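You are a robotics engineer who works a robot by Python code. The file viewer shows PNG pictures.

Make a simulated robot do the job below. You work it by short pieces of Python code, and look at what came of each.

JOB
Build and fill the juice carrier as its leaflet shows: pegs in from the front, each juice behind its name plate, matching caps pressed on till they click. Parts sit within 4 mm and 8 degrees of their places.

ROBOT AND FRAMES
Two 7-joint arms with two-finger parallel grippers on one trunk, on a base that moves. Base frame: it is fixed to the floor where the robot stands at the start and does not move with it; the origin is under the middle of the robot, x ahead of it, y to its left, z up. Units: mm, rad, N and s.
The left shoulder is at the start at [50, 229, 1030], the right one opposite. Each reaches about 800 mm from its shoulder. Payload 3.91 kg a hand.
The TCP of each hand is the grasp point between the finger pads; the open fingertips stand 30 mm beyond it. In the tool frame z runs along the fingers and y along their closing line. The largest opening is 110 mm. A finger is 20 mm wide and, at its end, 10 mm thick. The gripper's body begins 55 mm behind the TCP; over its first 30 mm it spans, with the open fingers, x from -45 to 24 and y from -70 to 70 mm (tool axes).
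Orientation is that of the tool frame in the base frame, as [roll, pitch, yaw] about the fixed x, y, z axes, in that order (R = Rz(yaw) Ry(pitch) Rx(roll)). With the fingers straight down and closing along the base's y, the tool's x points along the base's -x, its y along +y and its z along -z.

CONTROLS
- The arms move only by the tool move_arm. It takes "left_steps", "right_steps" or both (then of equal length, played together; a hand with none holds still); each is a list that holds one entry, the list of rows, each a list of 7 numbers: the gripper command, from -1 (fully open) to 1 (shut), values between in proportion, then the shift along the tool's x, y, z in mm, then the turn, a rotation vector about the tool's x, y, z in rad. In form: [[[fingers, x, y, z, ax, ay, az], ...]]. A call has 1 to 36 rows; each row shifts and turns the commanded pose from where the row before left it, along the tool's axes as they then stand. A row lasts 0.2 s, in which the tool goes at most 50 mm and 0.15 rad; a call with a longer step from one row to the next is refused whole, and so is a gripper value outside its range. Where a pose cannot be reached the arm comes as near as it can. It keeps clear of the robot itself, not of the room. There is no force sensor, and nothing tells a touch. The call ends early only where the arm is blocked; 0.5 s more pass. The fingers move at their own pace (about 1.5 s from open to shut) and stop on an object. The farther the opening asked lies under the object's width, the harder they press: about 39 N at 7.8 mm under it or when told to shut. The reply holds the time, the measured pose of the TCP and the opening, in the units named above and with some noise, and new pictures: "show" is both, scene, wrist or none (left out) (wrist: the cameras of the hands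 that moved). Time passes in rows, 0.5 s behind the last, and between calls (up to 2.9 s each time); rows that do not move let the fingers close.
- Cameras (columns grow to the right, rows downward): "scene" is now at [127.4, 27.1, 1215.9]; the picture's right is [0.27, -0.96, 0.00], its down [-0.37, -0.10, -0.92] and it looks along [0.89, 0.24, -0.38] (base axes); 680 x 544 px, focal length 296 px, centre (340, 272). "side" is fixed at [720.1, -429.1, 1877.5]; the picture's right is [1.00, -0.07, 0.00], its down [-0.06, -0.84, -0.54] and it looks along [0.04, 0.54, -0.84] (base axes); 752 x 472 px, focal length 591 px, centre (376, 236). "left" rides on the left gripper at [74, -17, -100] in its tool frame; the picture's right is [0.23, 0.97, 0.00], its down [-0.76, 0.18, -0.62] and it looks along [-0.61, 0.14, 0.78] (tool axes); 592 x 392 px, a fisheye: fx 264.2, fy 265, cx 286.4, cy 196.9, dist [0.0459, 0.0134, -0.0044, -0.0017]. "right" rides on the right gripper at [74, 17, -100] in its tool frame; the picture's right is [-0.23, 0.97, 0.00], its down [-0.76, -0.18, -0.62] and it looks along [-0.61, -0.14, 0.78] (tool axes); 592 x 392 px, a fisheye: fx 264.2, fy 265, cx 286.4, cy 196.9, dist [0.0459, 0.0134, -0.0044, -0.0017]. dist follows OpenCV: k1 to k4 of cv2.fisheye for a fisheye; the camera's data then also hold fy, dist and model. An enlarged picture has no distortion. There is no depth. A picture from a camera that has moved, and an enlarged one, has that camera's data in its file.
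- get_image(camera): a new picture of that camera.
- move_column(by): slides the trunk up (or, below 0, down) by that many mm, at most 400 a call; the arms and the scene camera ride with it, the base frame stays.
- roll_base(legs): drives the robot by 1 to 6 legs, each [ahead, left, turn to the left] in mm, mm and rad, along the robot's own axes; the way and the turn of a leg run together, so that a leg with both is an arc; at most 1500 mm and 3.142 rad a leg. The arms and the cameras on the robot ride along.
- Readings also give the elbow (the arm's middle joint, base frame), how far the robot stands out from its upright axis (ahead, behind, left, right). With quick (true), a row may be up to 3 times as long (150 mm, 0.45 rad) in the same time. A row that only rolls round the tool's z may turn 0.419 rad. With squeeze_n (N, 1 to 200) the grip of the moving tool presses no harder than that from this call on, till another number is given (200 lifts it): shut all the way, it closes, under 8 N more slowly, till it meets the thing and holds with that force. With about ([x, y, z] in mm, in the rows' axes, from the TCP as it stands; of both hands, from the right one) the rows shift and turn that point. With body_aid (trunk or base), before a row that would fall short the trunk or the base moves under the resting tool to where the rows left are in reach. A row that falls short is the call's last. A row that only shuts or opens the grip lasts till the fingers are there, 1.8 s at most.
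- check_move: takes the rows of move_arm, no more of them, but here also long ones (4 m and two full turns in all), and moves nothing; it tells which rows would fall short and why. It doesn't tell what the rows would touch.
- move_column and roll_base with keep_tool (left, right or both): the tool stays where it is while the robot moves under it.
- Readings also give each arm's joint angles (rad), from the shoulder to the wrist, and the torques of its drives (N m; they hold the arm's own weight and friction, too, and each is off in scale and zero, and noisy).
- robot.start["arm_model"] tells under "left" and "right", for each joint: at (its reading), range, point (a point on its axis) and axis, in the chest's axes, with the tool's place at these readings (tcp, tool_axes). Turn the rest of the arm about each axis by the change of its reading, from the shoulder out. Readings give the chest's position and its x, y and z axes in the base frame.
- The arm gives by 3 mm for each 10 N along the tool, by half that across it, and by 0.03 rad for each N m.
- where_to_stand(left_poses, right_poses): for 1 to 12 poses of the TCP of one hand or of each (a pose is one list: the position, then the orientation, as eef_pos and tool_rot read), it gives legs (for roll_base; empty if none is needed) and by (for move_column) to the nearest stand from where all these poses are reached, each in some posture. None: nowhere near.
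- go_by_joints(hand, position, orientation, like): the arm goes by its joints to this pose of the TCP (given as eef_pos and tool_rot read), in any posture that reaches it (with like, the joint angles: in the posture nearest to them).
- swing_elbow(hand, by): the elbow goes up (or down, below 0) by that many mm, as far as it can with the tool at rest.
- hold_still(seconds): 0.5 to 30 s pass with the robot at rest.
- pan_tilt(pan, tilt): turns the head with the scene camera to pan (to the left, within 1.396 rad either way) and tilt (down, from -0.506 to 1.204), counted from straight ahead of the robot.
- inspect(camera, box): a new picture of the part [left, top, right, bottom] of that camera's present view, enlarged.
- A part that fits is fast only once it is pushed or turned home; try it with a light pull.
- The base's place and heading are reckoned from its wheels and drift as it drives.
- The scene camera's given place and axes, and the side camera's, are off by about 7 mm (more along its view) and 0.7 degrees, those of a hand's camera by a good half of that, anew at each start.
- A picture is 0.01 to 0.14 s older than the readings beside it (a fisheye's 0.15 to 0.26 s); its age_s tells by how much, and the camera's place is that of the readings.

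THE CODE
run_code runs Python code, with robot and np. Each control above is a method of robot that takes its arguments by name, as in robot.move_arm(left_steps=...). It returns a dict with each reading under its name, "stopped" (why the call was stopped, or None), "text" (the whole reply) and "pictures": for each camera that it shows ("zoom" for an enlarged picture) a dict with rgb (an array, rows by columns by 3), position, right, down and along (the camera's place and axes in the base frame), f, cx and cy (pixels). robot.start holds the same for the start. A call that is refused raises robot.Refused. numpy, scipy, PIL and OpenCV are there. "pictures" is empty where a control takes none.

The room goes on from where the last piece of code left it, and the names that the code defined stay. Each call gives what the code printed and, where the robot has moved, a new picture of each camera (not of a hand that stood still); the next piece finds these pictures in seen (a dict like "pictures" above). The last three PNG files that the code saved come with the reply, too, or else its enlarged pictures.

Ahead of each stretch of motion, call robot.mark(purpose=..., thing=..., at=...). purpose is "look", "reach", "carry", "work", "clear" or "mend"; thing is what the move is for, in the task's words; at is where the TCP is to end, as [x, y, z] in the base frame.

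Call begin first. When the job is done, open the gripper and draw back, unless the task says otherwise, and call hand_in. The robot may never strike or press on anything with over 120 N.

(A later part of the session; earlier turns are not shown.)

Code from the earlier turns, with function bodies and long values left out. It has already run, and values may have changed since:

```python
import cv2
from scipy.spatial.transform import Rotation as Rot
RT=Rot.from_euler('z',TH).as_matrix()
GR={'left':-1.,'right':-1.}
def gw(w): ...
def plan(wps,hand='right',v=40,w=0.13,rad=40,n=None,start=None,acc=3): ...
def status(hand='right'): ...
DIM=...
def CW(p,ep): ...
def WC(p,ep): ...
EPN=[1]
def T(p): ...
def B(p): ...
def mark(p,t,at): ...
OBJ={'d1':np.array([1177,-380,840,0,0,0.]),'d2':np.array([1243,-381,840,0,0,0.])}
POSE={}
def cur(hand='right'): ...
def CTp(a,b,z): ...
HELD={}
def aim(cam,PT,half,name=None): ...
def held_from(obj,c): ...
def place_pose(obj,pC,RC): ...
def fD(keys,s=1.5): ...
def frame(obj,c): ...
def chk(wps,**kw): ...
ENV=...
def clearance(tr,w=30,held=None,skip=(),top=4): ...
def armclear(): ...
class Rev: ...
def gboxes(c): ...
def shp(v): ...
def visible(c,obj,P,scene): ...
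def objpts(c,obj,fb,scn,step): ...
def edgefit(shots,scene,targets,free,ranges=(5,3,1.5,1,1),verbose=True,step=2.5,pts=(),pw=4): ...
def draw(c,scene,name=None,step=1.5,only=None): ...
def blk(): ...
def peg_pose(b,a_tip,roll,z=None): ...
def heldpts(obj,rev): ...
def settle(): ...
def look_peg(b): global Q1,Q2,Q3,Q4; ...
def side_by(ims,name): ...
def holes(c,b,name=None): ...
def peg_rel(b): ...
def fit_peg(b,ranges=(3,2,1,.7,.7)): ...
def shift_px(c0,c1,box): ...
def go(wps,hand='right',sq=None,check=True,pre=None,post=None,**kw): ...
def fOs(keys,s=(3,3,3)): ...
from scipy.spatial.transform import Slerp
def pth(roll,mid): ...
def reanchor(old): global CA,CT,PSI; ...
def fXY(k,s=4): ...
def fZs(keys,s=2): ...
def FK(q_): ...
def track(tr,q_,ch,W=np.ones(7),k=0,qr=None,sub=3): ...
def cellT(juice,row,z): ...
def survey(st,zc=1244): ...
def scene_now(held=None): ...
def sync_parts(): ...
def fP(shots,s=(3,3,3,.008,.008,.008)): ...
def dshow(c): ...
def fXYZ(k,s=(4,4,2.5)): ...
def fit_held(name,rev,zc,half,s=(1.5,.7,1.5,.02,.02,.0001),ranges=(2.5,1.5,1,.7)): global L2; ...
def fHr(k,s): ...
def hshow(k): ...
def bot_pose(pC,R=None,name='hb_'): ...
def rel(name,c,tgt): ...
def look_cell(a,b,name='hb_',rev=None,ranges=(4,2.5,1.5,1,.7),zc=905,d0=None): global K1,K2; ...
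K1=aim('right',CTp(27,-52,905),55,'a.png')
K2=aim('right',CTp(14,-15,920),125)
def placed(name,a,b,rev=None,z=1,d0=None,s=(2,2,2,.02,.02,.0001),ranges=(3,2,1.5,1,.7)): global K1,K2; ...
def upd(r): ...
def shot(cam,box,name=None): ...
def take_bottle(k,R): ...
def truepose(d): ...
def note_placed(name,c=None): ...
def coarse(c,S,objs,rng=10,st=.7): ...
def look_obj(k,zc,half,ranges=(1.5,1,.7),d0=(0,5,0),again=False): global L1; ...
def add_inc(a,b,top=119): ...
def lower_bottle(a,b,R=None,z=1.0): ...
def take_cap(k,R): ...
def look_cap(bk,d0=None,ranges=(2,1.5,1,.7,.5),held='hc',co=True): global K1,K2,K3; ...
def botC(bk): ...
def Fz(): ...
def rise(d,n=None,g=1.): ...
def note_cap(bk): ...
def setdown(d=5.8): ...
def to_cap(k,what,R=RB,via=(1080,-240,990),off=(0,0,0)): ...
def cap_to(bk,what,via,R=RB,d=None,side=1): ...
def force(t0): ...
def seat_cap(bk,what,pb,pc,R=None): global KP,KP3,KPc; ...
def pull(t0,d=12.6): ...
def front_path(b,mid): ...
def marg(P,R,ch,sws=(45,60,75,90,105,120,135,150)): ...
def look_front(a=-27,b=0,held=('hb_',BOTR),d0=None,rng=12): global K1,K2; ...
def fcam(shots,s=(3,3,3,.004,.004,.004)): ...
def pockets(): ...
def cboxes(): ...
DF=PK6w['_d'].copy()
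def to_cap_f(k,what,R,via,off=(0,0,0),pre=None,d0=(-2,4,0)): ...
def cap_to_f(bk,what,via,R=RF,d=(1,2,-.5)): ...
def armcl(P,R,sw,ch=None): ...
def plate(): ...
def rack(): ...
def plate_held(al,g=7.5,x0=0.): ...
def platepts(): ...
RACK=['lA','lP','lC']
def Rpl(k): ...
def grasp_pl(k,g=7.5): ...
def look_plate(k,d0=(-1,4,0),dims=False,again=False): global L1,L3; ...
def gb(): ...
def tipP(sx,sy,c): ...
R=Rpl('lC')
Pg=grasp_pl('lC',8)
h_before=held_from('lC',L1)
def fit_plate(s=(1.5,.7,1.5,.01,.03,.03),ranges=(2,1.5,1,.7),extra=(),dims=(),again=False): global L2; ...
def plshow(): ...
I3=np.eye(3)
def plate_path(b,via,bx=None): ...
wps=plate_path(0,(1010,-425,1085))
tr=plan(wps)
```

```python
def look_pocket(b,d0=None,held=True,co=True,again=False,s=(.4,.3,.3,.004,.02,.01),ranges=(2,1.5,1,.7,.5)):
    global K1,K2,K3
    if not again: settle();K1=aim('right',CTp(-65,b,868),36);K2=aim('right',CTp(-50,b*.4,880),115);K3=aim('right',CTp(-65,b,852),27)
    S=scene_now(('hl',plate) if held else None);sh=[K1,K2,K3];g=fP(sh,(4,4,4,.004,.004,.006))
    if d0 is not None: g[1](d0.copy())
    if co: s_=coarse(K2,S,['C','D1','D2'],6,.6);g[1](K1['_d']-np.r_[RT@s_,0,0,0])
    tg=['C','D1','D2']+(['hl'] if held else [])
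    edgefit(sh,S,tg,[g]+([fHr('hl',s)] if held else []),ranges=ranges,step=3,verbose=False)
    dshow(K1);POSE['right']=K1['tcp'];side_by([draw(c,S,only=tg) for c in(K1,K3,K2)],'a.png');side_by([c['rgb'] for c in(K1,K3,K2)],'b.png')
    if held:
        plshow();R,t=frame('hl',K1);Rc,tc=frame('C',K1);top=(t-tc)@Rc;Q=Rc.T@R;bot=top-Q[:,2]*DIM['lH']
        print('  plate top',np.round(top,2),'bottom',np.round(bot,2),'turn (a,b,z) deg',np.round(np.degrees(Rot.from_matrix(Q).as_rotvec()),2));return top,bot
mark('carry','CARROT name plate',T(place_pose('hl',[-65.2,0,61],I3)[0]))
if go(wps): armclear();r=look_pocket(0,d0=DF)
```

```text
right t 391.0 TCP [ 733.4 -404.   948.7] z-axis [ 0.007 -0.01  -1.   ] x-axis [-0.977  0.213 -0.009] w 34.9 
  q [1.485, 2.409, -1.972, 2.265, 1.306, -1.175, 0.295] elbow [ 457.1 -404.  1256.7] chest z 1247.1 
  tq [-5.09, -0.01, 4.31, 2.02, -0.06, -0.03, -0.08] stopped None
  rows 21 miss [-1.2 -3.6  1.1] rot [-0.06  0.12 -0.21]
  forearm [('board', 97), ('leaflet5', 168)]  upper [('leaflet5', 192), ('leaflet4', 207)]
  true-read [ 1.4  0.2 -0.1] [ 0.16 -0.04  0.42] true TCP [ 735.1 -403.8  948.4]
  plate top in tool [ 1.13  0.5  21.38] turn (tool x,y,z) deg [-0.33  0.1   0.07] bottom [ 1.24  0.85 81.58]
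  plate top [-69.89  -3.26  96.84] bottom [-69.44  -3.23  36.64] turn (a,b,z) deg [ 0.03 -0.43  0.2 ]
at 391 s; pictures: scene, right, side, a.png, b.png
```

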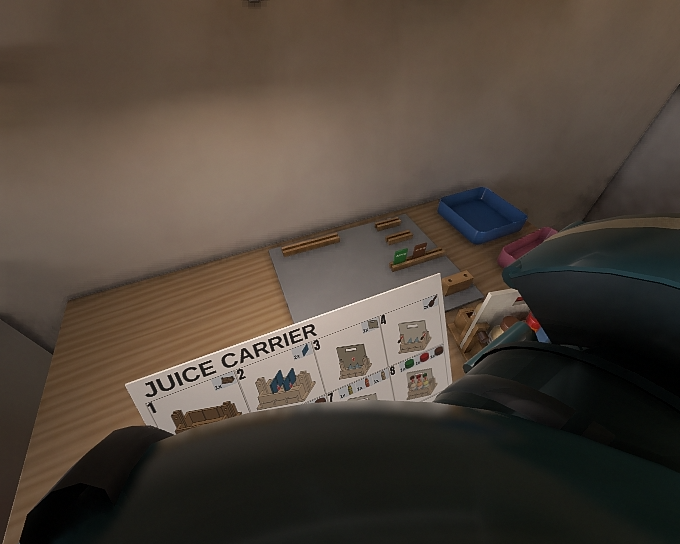

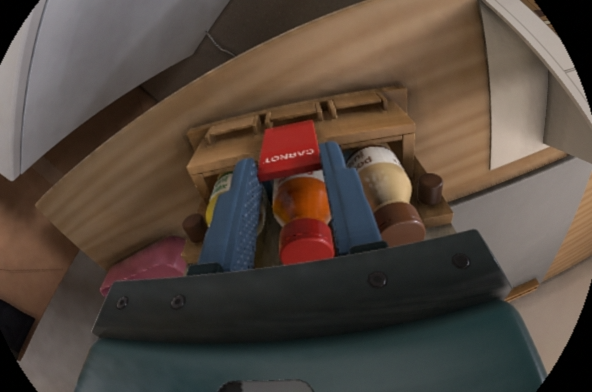

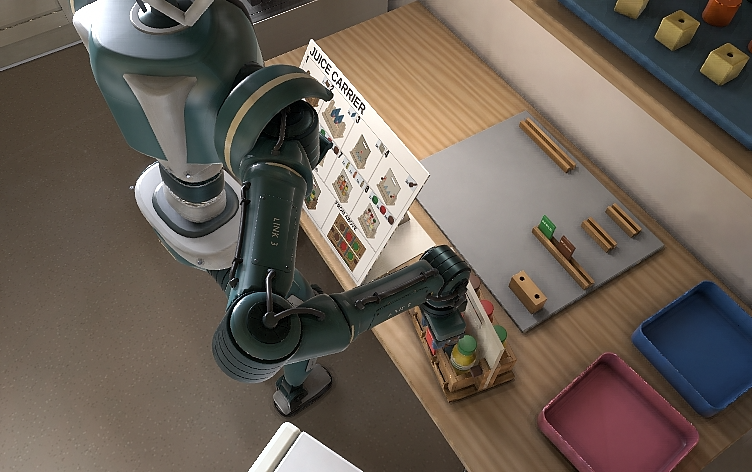

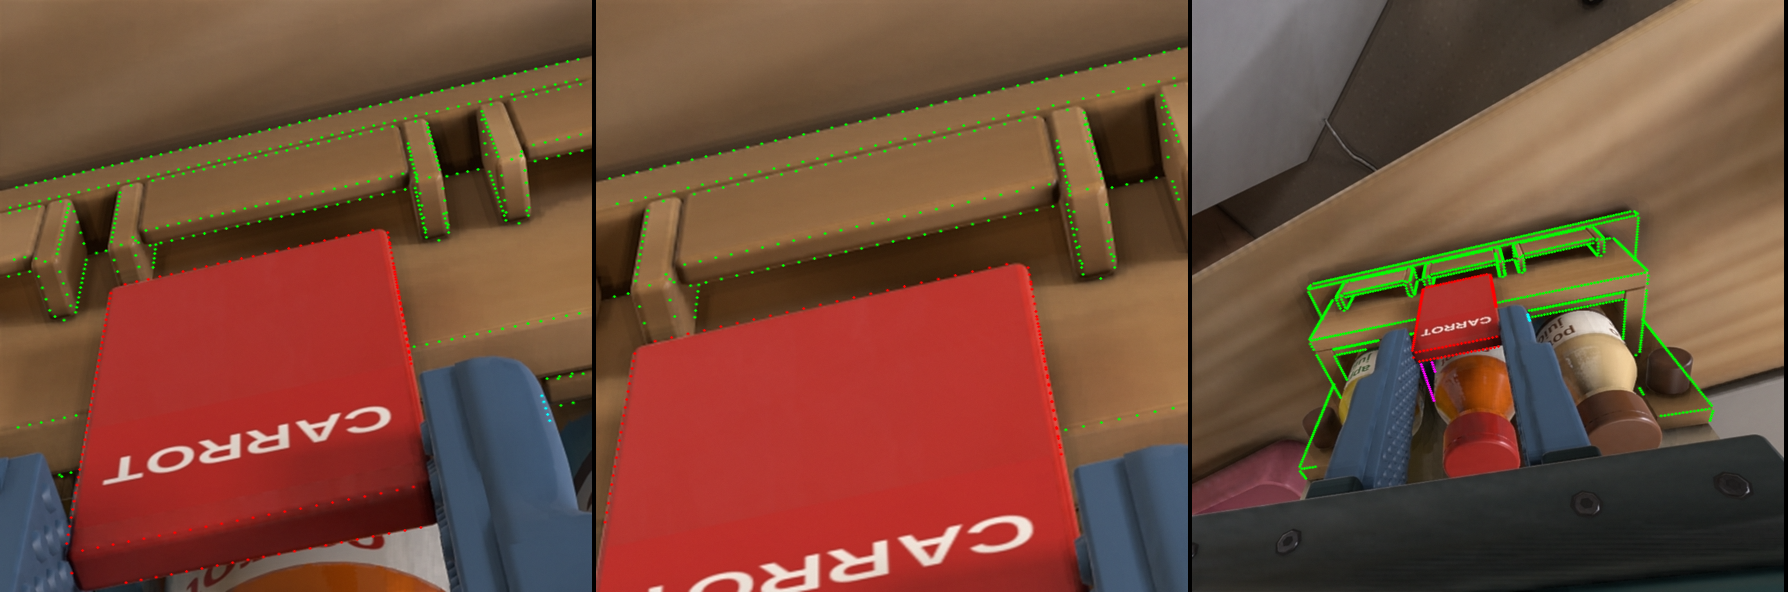

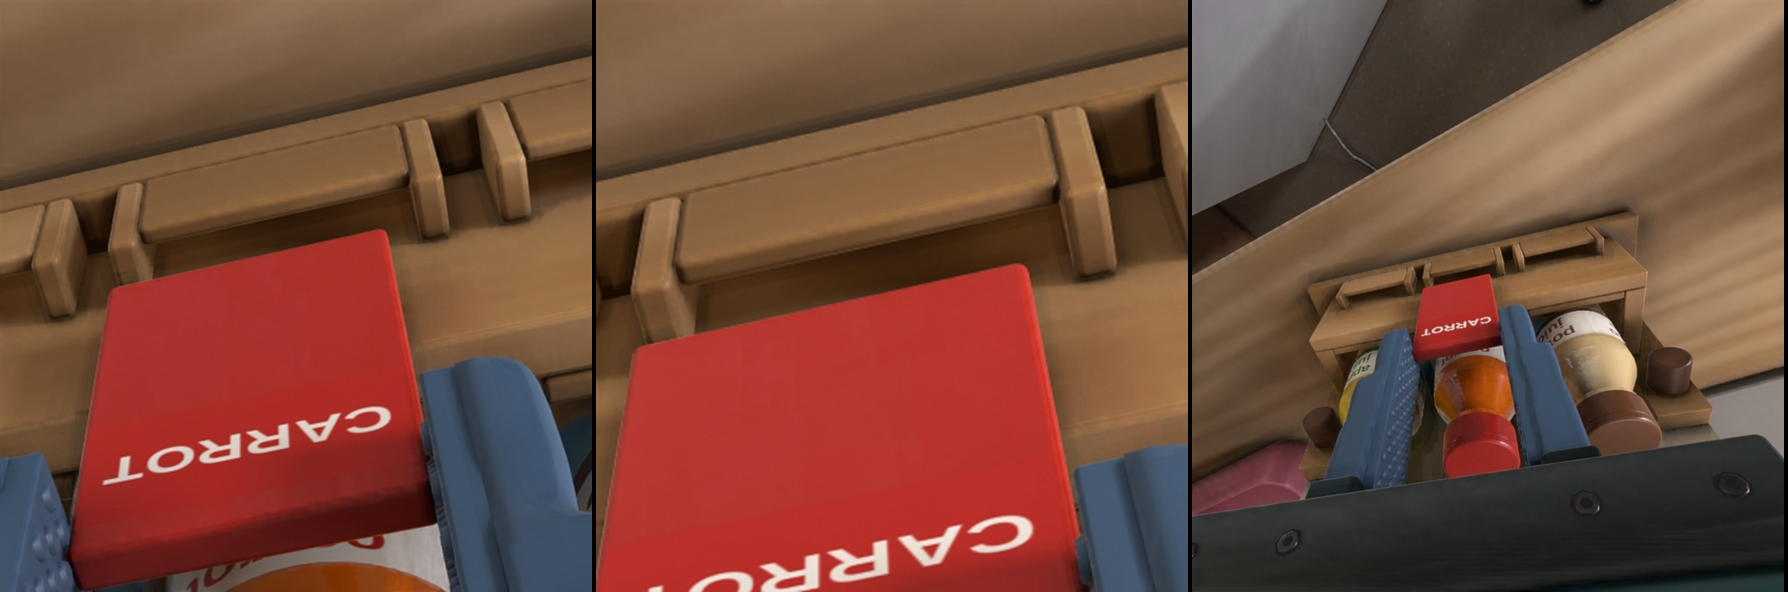

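```python
N3=aim('side',CTp(-66,-15,865),55);N4=aim('right',CTp(-66,52,848),24);N5=aim('right',CTp(-66,-52,848),24)
for c in (N3,N4,N5): fP([c])[1](K1['_d'].copy())
S=scene_now(('hl',plate));f3=fcam([N3],(6,6,6,.004,.004,.004))
s_=coarse(N3,S,['C','hl'],8,.5);print(s_);f3[1](np.r_[-RT@s_,0,0,0])
edgefit([N3],S,['C','hl'],[f3],ranges=(2,1.5,1),step=2)
side_by([draw(N3,S,only=['C','hl']),N3['rgb']],'a.png');side_by([N4['rgb'],N5['rgb'],draw(N5,S,only=['C'])],'b.png')
```

```text
[ 1.5 -3.5  0. ]
   [('side', 'C', 289, 0.26), ('side', 'hl', 83, 0.36)]
at 391 s; pictures: a.png, b.png
```

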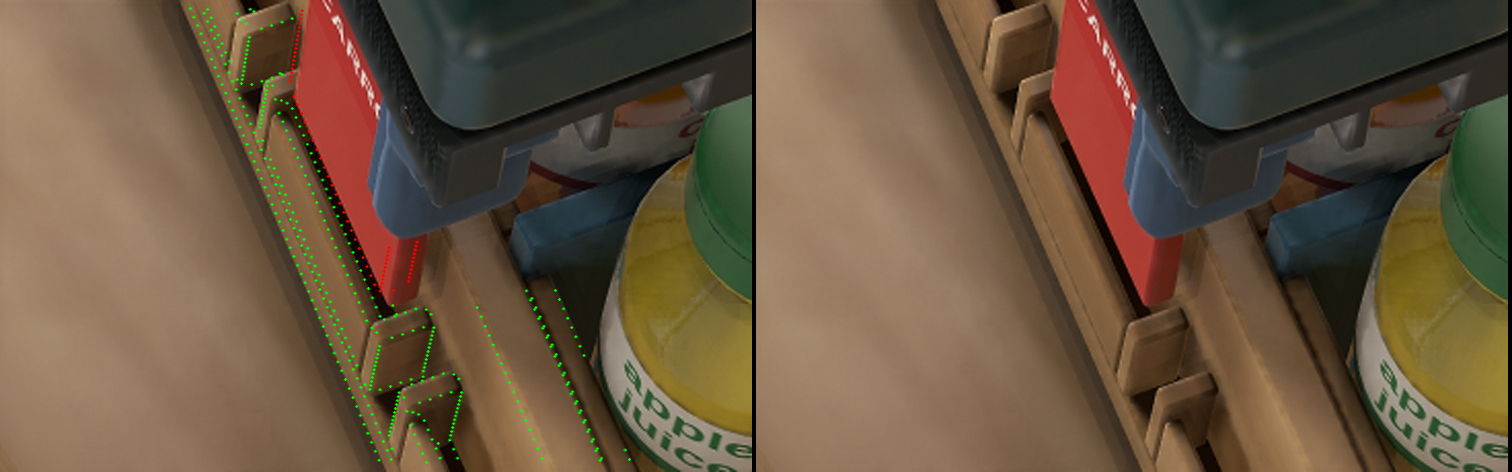

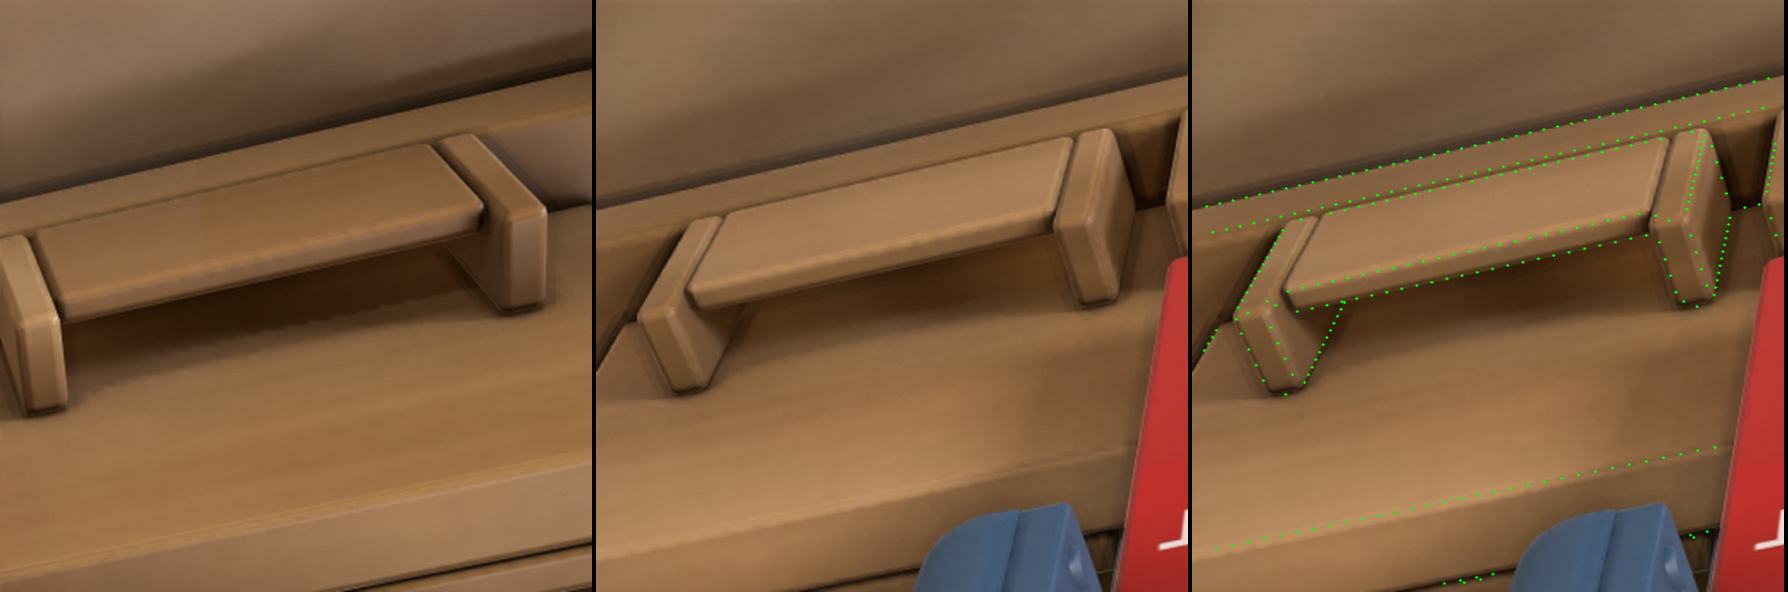

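```python
h_keep=HELD['hl'].copy();D_keep=dict(DIM)
N6=aim('side',CTp(-62,-15,860),110);fP([N6])[1](K1['_d'].copy());
o3=N3['_o'];
for kk in('position','right','down','along'): N3[kk]=np.array(o3[kk])
f3=fcam([N3,N6],(6,6,6,.004,.004,.004));f3[1](np.r_[-RT@s_,0,0,0])
edgefit([N3,N6],S,['C'],[f3],ranges=(2,1.5,1,.7),step=2)
side_by([draw(N3,S,only=['C','hl']),draw(N6,S,only=['C','hl'])],'a.png')
g=fP([K1,K2,K3,N3,N6],(1,1,1,.003,.003,.003))
edgefit([K1,K2,K3,N3,N6],S,['C','hl'],[g,f3,fHr('hl',(1.5,.5,2,.004,.02,.01)),fD(['lH','lw','lt'],1.5)],ranges=(1.5,1,.7,.5),step=2)
plshow();print({k:round(DIM[k],2) for k in('lH','lw','lt')})
R_,t=frame('hl',K1);Rc,tc=frame('C',K1);top=(t-tc)@Rc;Q=Rc.T@R_;print(top,top-Q[:,2]*DIM['lH'])
side_by([draw(N3,S,only=['C','hl']),draw(K1,S,only=['C','hl'])],'b.png')
```

```text
[('side', 'C', 282, 0.21), ('side', 'C', 689, 0.25)]
   [('right', 'C', 283, 0.13), ('right', 'hl', 276, 0.07), ('right', 'C', 842, 0.31), ('right', 'hl', 280, 0.14), ('right', 'C', 200, 0.15), ('right', 'hl', 160, 0.03), ('side', 'C', 254, 0.15), ('side', 'hl', 74, 0.25), ('side', 'C', 744, 0.19), ('side', 'hl', 118, 0.18)]
  plate top in tool [ 1.28  0.5  21.15] turn (tool x,y,z) deg [-0.27 -0.17 -0.03] bottom [ 1.1   0.78 81.73]
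{'lH': 60.59, 'lw': 17.69, 'lt': 2.18}
[-69.974  -3.211  97.147] [-69.276  -3.243  36.563]
at 391 s; pictures: a.png, b.png
```

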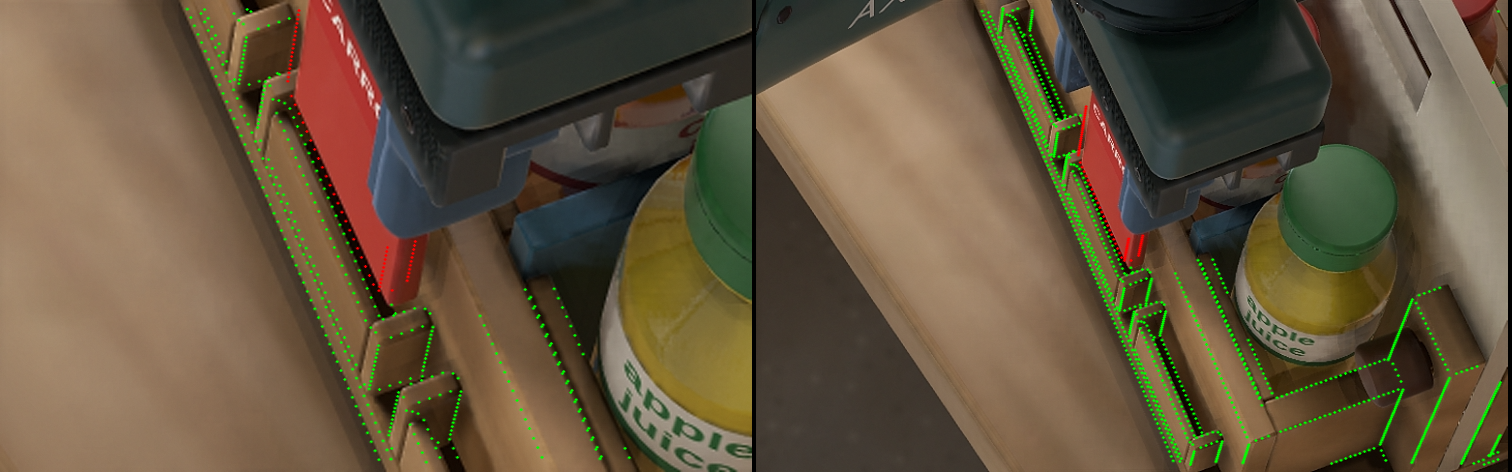

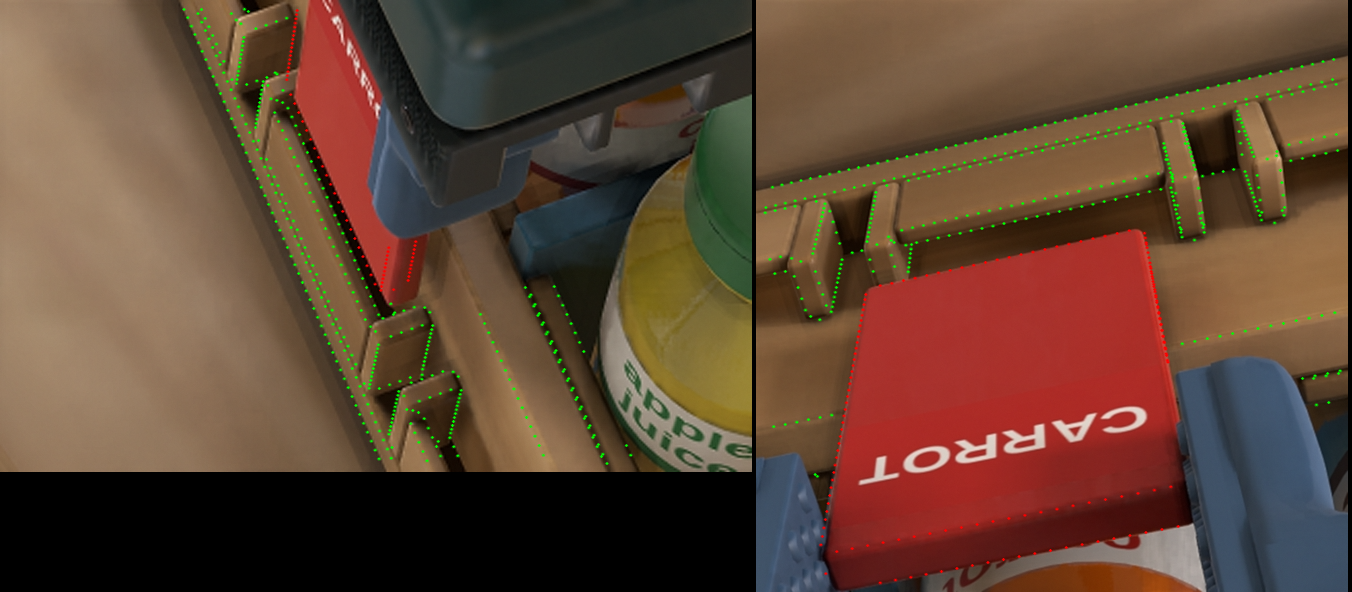

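```python
def scale_plate(s):
    cam=np.array([74,17,-100.]);h=HELD['hl'].copy();h[:3]=cam+(h[:3]-cam)*s;HELD['hl']=h
    for k in('lH','lw','lt'): DIM[k]*=s
hk=HELD['hl'].copy();Dk={k:DIM[k] for k in('lH','lw','lt')};ims=[]
for sc in (1.0,1.01,1.02):
    HELD['hl']=hk.copy();DIM.update(Dk);scale_plate(sc);plshow();print({k:round(DIM[k],2) for k in Dk})
    ims.append(cv2.resize(draw(N3,S,only=['C','hl'],step=1)[0:400,230:480],None,fx=2.2,fy=2.2,interpolation=cv2.INTER_CUBIC))
side_by(ims,'a.png')
```

```text
plate top in tool [ 1.28  0.5  21.15] turn (tool x,y,z) deg [-0.27 -0.17 -0.03] bottom [ 1.1   0.78 81.73]
{'lH': 60.59, 'lw': 17.69, 'lt': 2.18}
  plate top in tool [ 0.55  0.33 22.36] turn (tool x,y,z) deg [-0.27 -0.17 -0.03] bottom [ 0.37  0.62 83.55]
{'lH': 61.19, 'lw': 17.86, 'lt': 2.21}
  plate top in tool [-0.18  0.17 23.57] turn (tool x,y,z) deg [-0.27 -0.17 -0.03] bottom [-0.36  0.46 85.37]
{'lH': 61.8, 'lw': 18.04, 'lt': 2.23}
at 391 s; pictures: a.png
```

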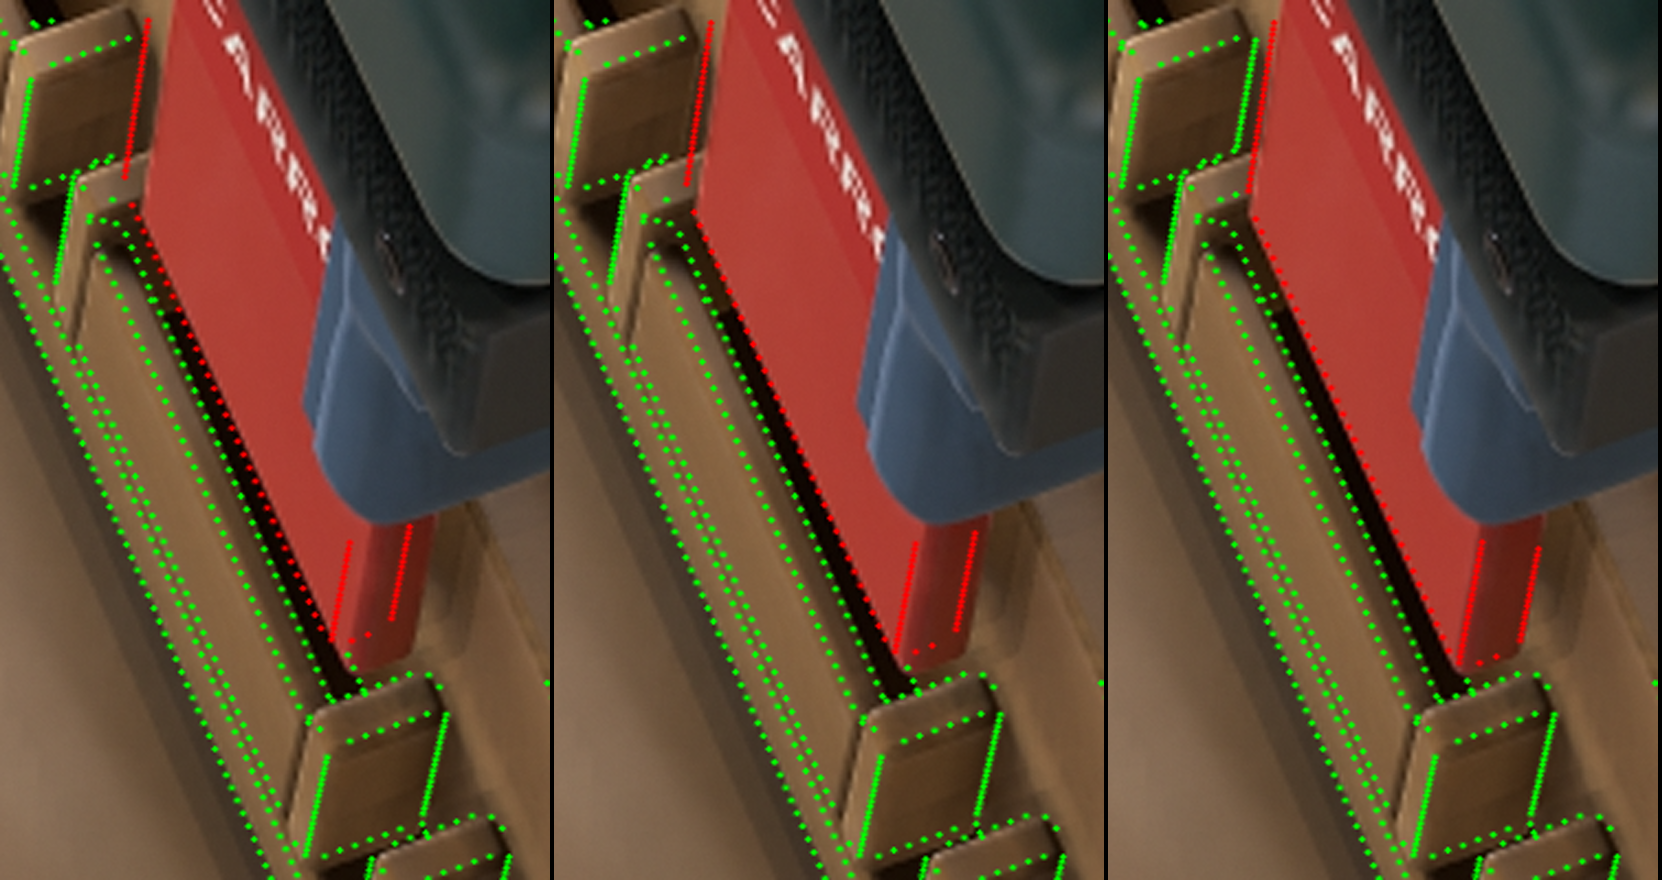

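```python
DIM['lw']=18.0
g=fP([K1,K2,K3,N3,N6],(1,1,1,.003,.003,.003))
edgefit([K1,K2,K3,N3,N6],S,['C','hl'],[g,f3,fHr('hl',(1,.5,1,.004,.02,.01)),fD(['lH','lt'],1.)],ranges=(1,.7,.5),step=2,verbose=False)
plshow();print({k:round(DIM[k],2) for k in('lH','lw','lt')})
R_,t=frame('hl',K1);Rc,tc=frame('C',K1);top=(t-tc)@Rc;Q=Rc.T@R_;print(top,top-Q[:,2]*DIM['lH']);POSE['right']=K1['tcp']
H=DIM['lH']
go([(*place_pose('hl',[-65.6,0,H+27],I3),None,2,5),(*place_pose('hl',[-65.2,0,H+24],I3),None,0,3)]);r=look_pocket(0,d0=K1['_d'],co=True,s=(.2,.2,.2,.003,.004,.005))
```

```text
plate top in tool [-0.21  0.22 23.49] turn (tool x,y,z) deg [-0.23 -0.09  0.15] bottom [-0.3   0.46 85.19]
{'lH': 61.7, 'lw': 18.0, 'lt': 2.3}
[-68.546  -3.601  94.7  ] [-67.874  -3.653  33.001]
right t 392.8 TCP [ 737.9 -399.6  940.5] z-axis [ 0.003 -0.008 -1.   ] x-axis [-0.977  0.213 -0.004] w 34.9 
  q [1.492, 2.375, -2.005, 2.257, 1.285, -1.161, 0.326] elbow [ 463.5 -410.3 1256.3] chest z 1246.9 
  tq [-5.36, 0.83, 4.48, 2.64, -0.01, -0.07, -0.1] stopped None
  rows 5 miss [-1.4  1.5  1.2] rot [-0.24 -0.3  -0.3 ]
  true-read [ 0.5  0.2 -1.4] [ 0.23 -0.04  0.5 ] true TCP [ 738.2 -399.4  939.2]
  plate top in tool [-0.22  0.25 23.46] turn (tool x,y,z) deg [-0.23 -0.11  0.12] bottom [-0.34  0.5  85.16]
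  plate top [-66.51   1.48  85.5 ] bottom [-66.17   1.54  23.8 ] turn (a,b,z) deg [ 0.06 -0.32  0.23]
at 393 s; pictures: scene, right, side, a.png, b.png
```

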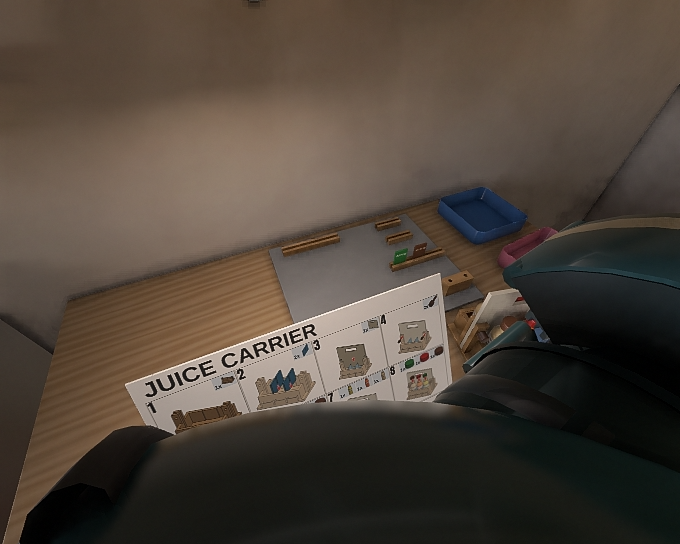

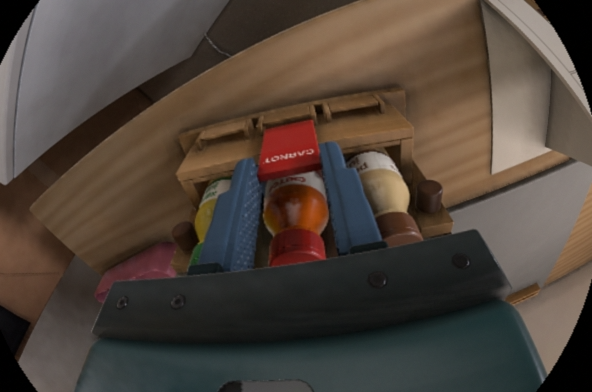

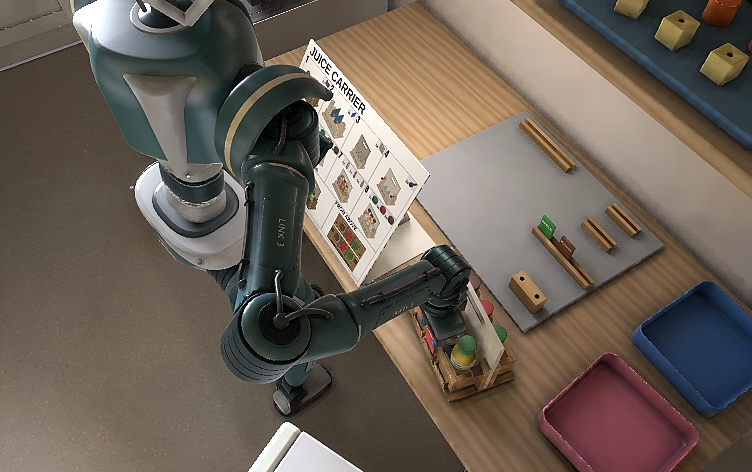

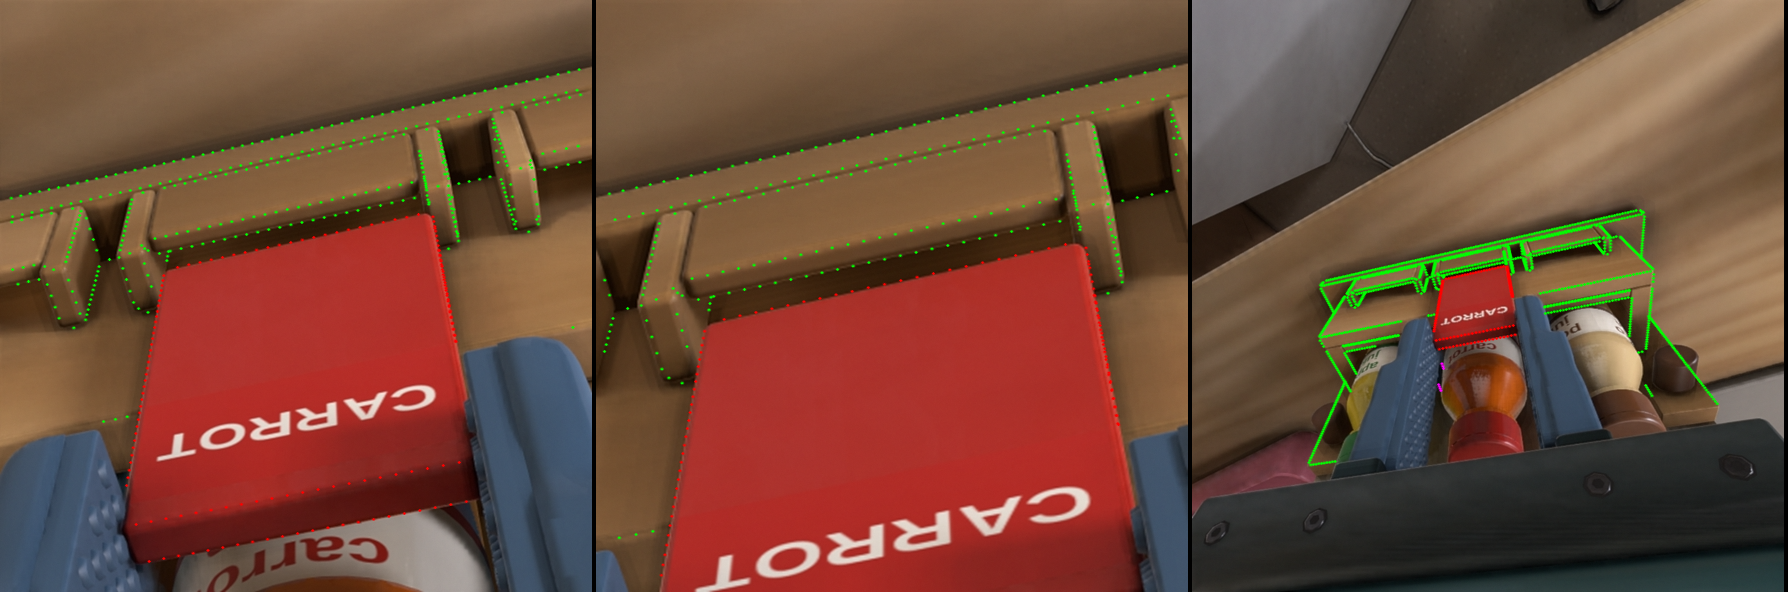

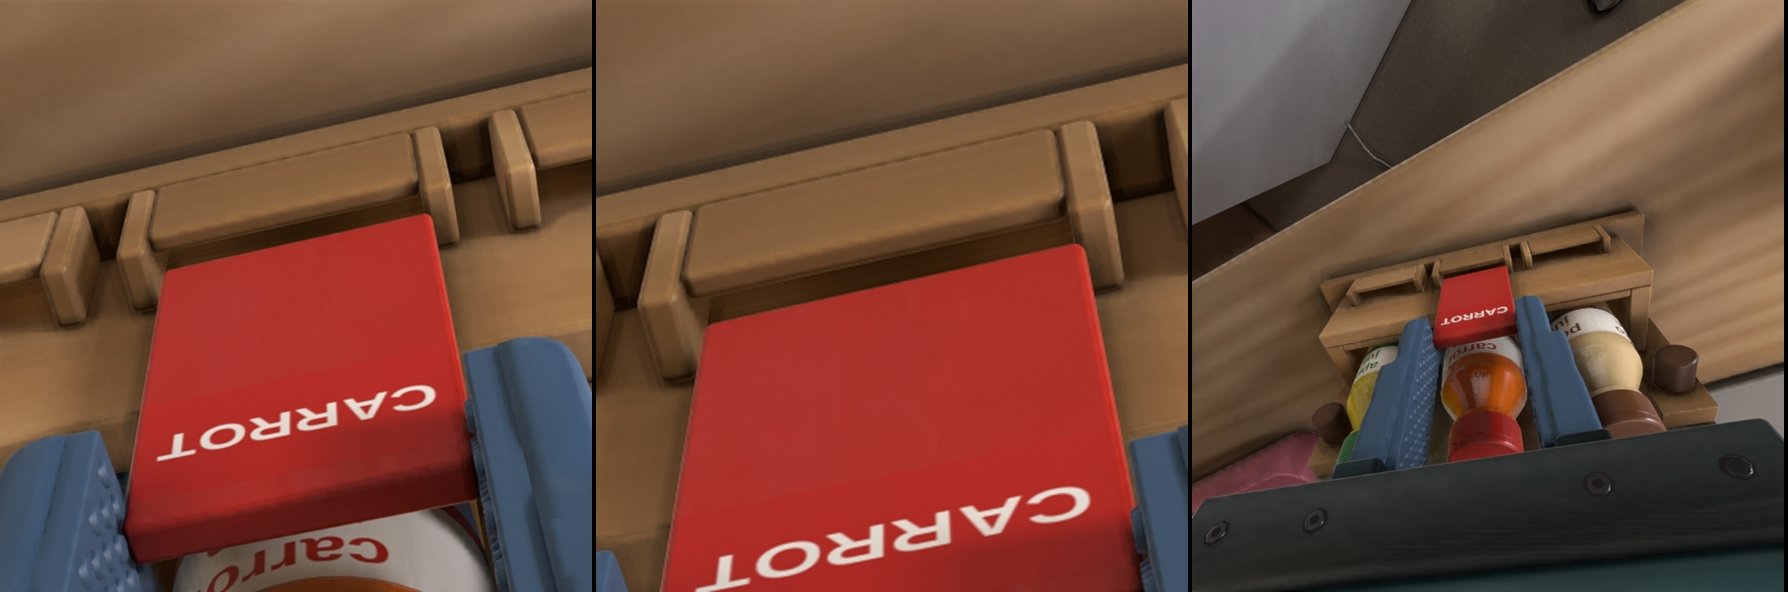

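```python
def plate_to(a,b,zb,dyaw=0):
    """present orientation kept; the plate's lower edge to (a,b,zb)"""
    P,R=cur();h=HELD['hl'];bt=h[:3]+Rot.from_rotvec(h[3:]).apply([0,0,-DIM['lH']]);return CW(np.array([a,b,zb],float),EPN[0])-R@bt,R
SS=(.2,.2,.2,.003,.004,.005)
go([(*plate_to(-64.9,0,22.3),None,0,1.6)]);r=look_pocket(0,d0=K1['_d'],co=True,s=SS)
```

```text
right t 394.2 TCP [ 738.6 -402.   937.6] z-axis [-0.002 -0.005 -1.   ] x-axis [-0.977  0.213  0.001] w 34.9 
  q [1.492, 2.367, -2.011, 2.244, 1.286, -1.157, 0.326] elbow [ 465.2 -412.6 1259.6] chest z 1246.9 
  tq [-4.54, -0.06, 4.96, 2.29, -0.05, 0.05, -0.19] stopped None
  rows 3 miss [-0.5 -0.8 -0.1] rot [-0.08  0.29 -0.46]
  true-read [ 1.4  0.5 -0.7] [ 0.24 -0.05  0.47] true TCP [ 740.1 -401.8  937. ]
  plate top in tool [-0.21  0.24 23.46] turn (tool x,y,z) deg [-0.2  -0.11  0.1 ] bottom [-0.33  0.45 85.16]
  plate top [-64.38  -0.37  83.29] bottom [-64.43  -0.22  21.59] turn (a,b,z) deg [0.14 0.04 0.23]
at 395 s; pictures: scene, side, a.png, b.png
```

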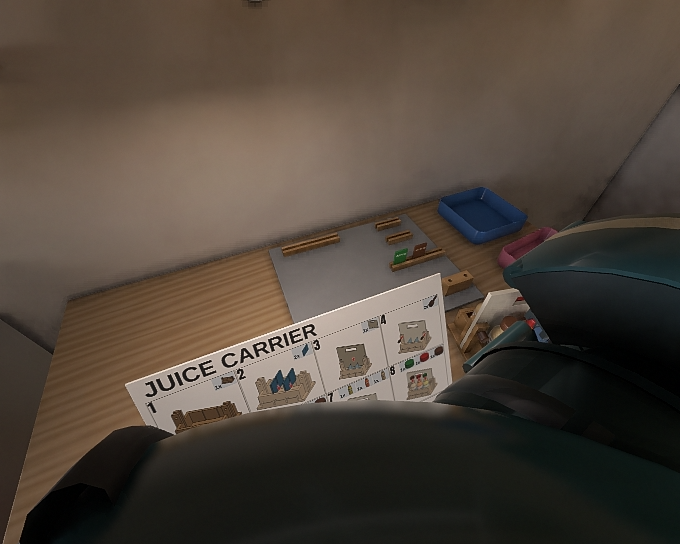

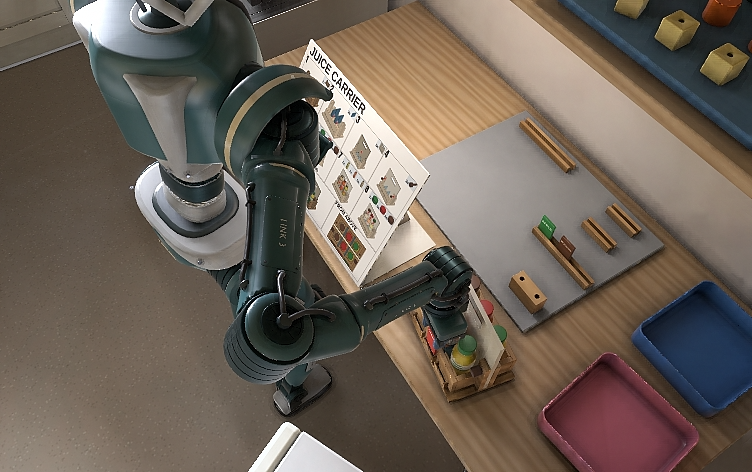

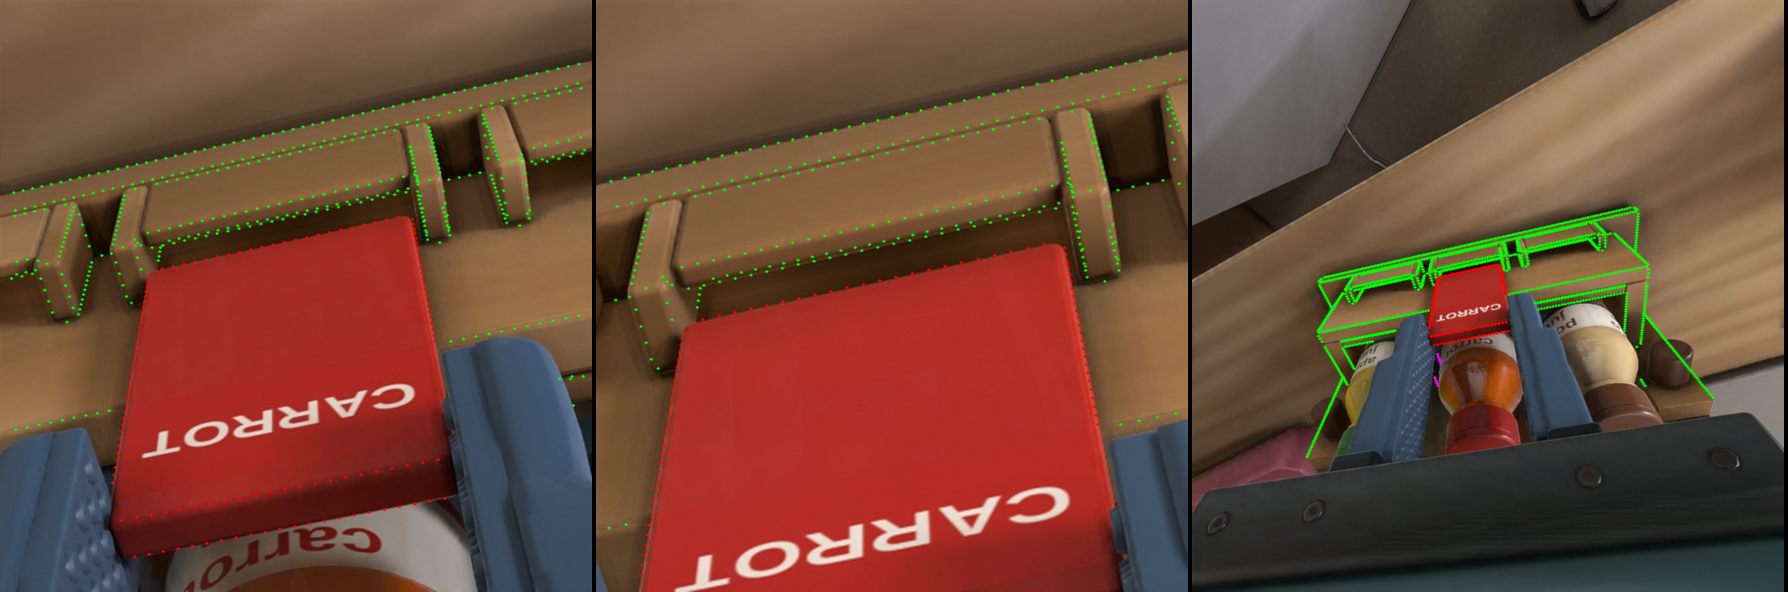

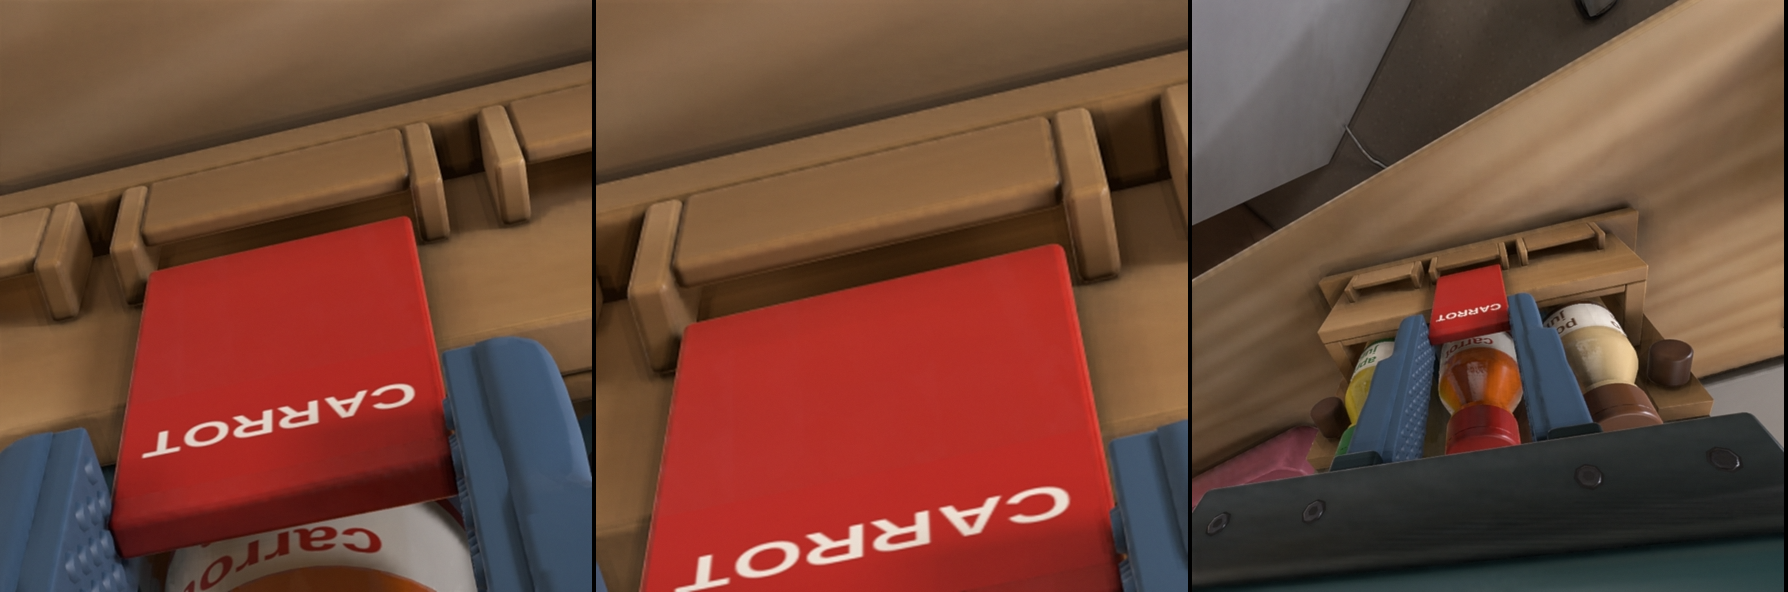

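```python
t0=Fz()[0]
go([(*plate_to(-64.6,-.1,11),None,0,3)]);print('F',force(t0));r=look_pocket(0,d0=K1['_d'],co=False,s=SS)
```

```text
right t 396.3 TCP [ 740.4 -402.2  927.4] z-axis [ 0.    -0.006 -1.   ] x-axis [-0.977  0.214 -0.002] w 34.9 
  q [1.497, 2.349, -2.051, 2.232, 1.26, -1.126, 0.339] elbow [ 470.3 -414.8 1255.7] chest z 1246.9 
  tq [-4.54, -0.03, 4.37, 2.47, -0.01, 0.05, -0.1] stopped None
  rows 6 miss [ 0.5 -0.6  1.1] rot [-0.33 -0.18 -0.53]
F 2.2
  true-read [ 2.2  0.6 -0.4] [ 0.25 -0.05  0.51] true TCP [ 742.7 -401.6  926.9]
  plate top in tool [-0.3   0.22 23.41] turn (tool x,y,z) deg [-0.16 -0.29  0.15] bottom [-0.6   0.39 85.12]
  plate top [-61.69   0.3   73.31] bottom [-61.28   0.39  11.6 ] turn (a,b,z) deg [ 0.09 -0.38  0.17]
at 397 s; pictures: scene, right, side, a.png, b.png
```

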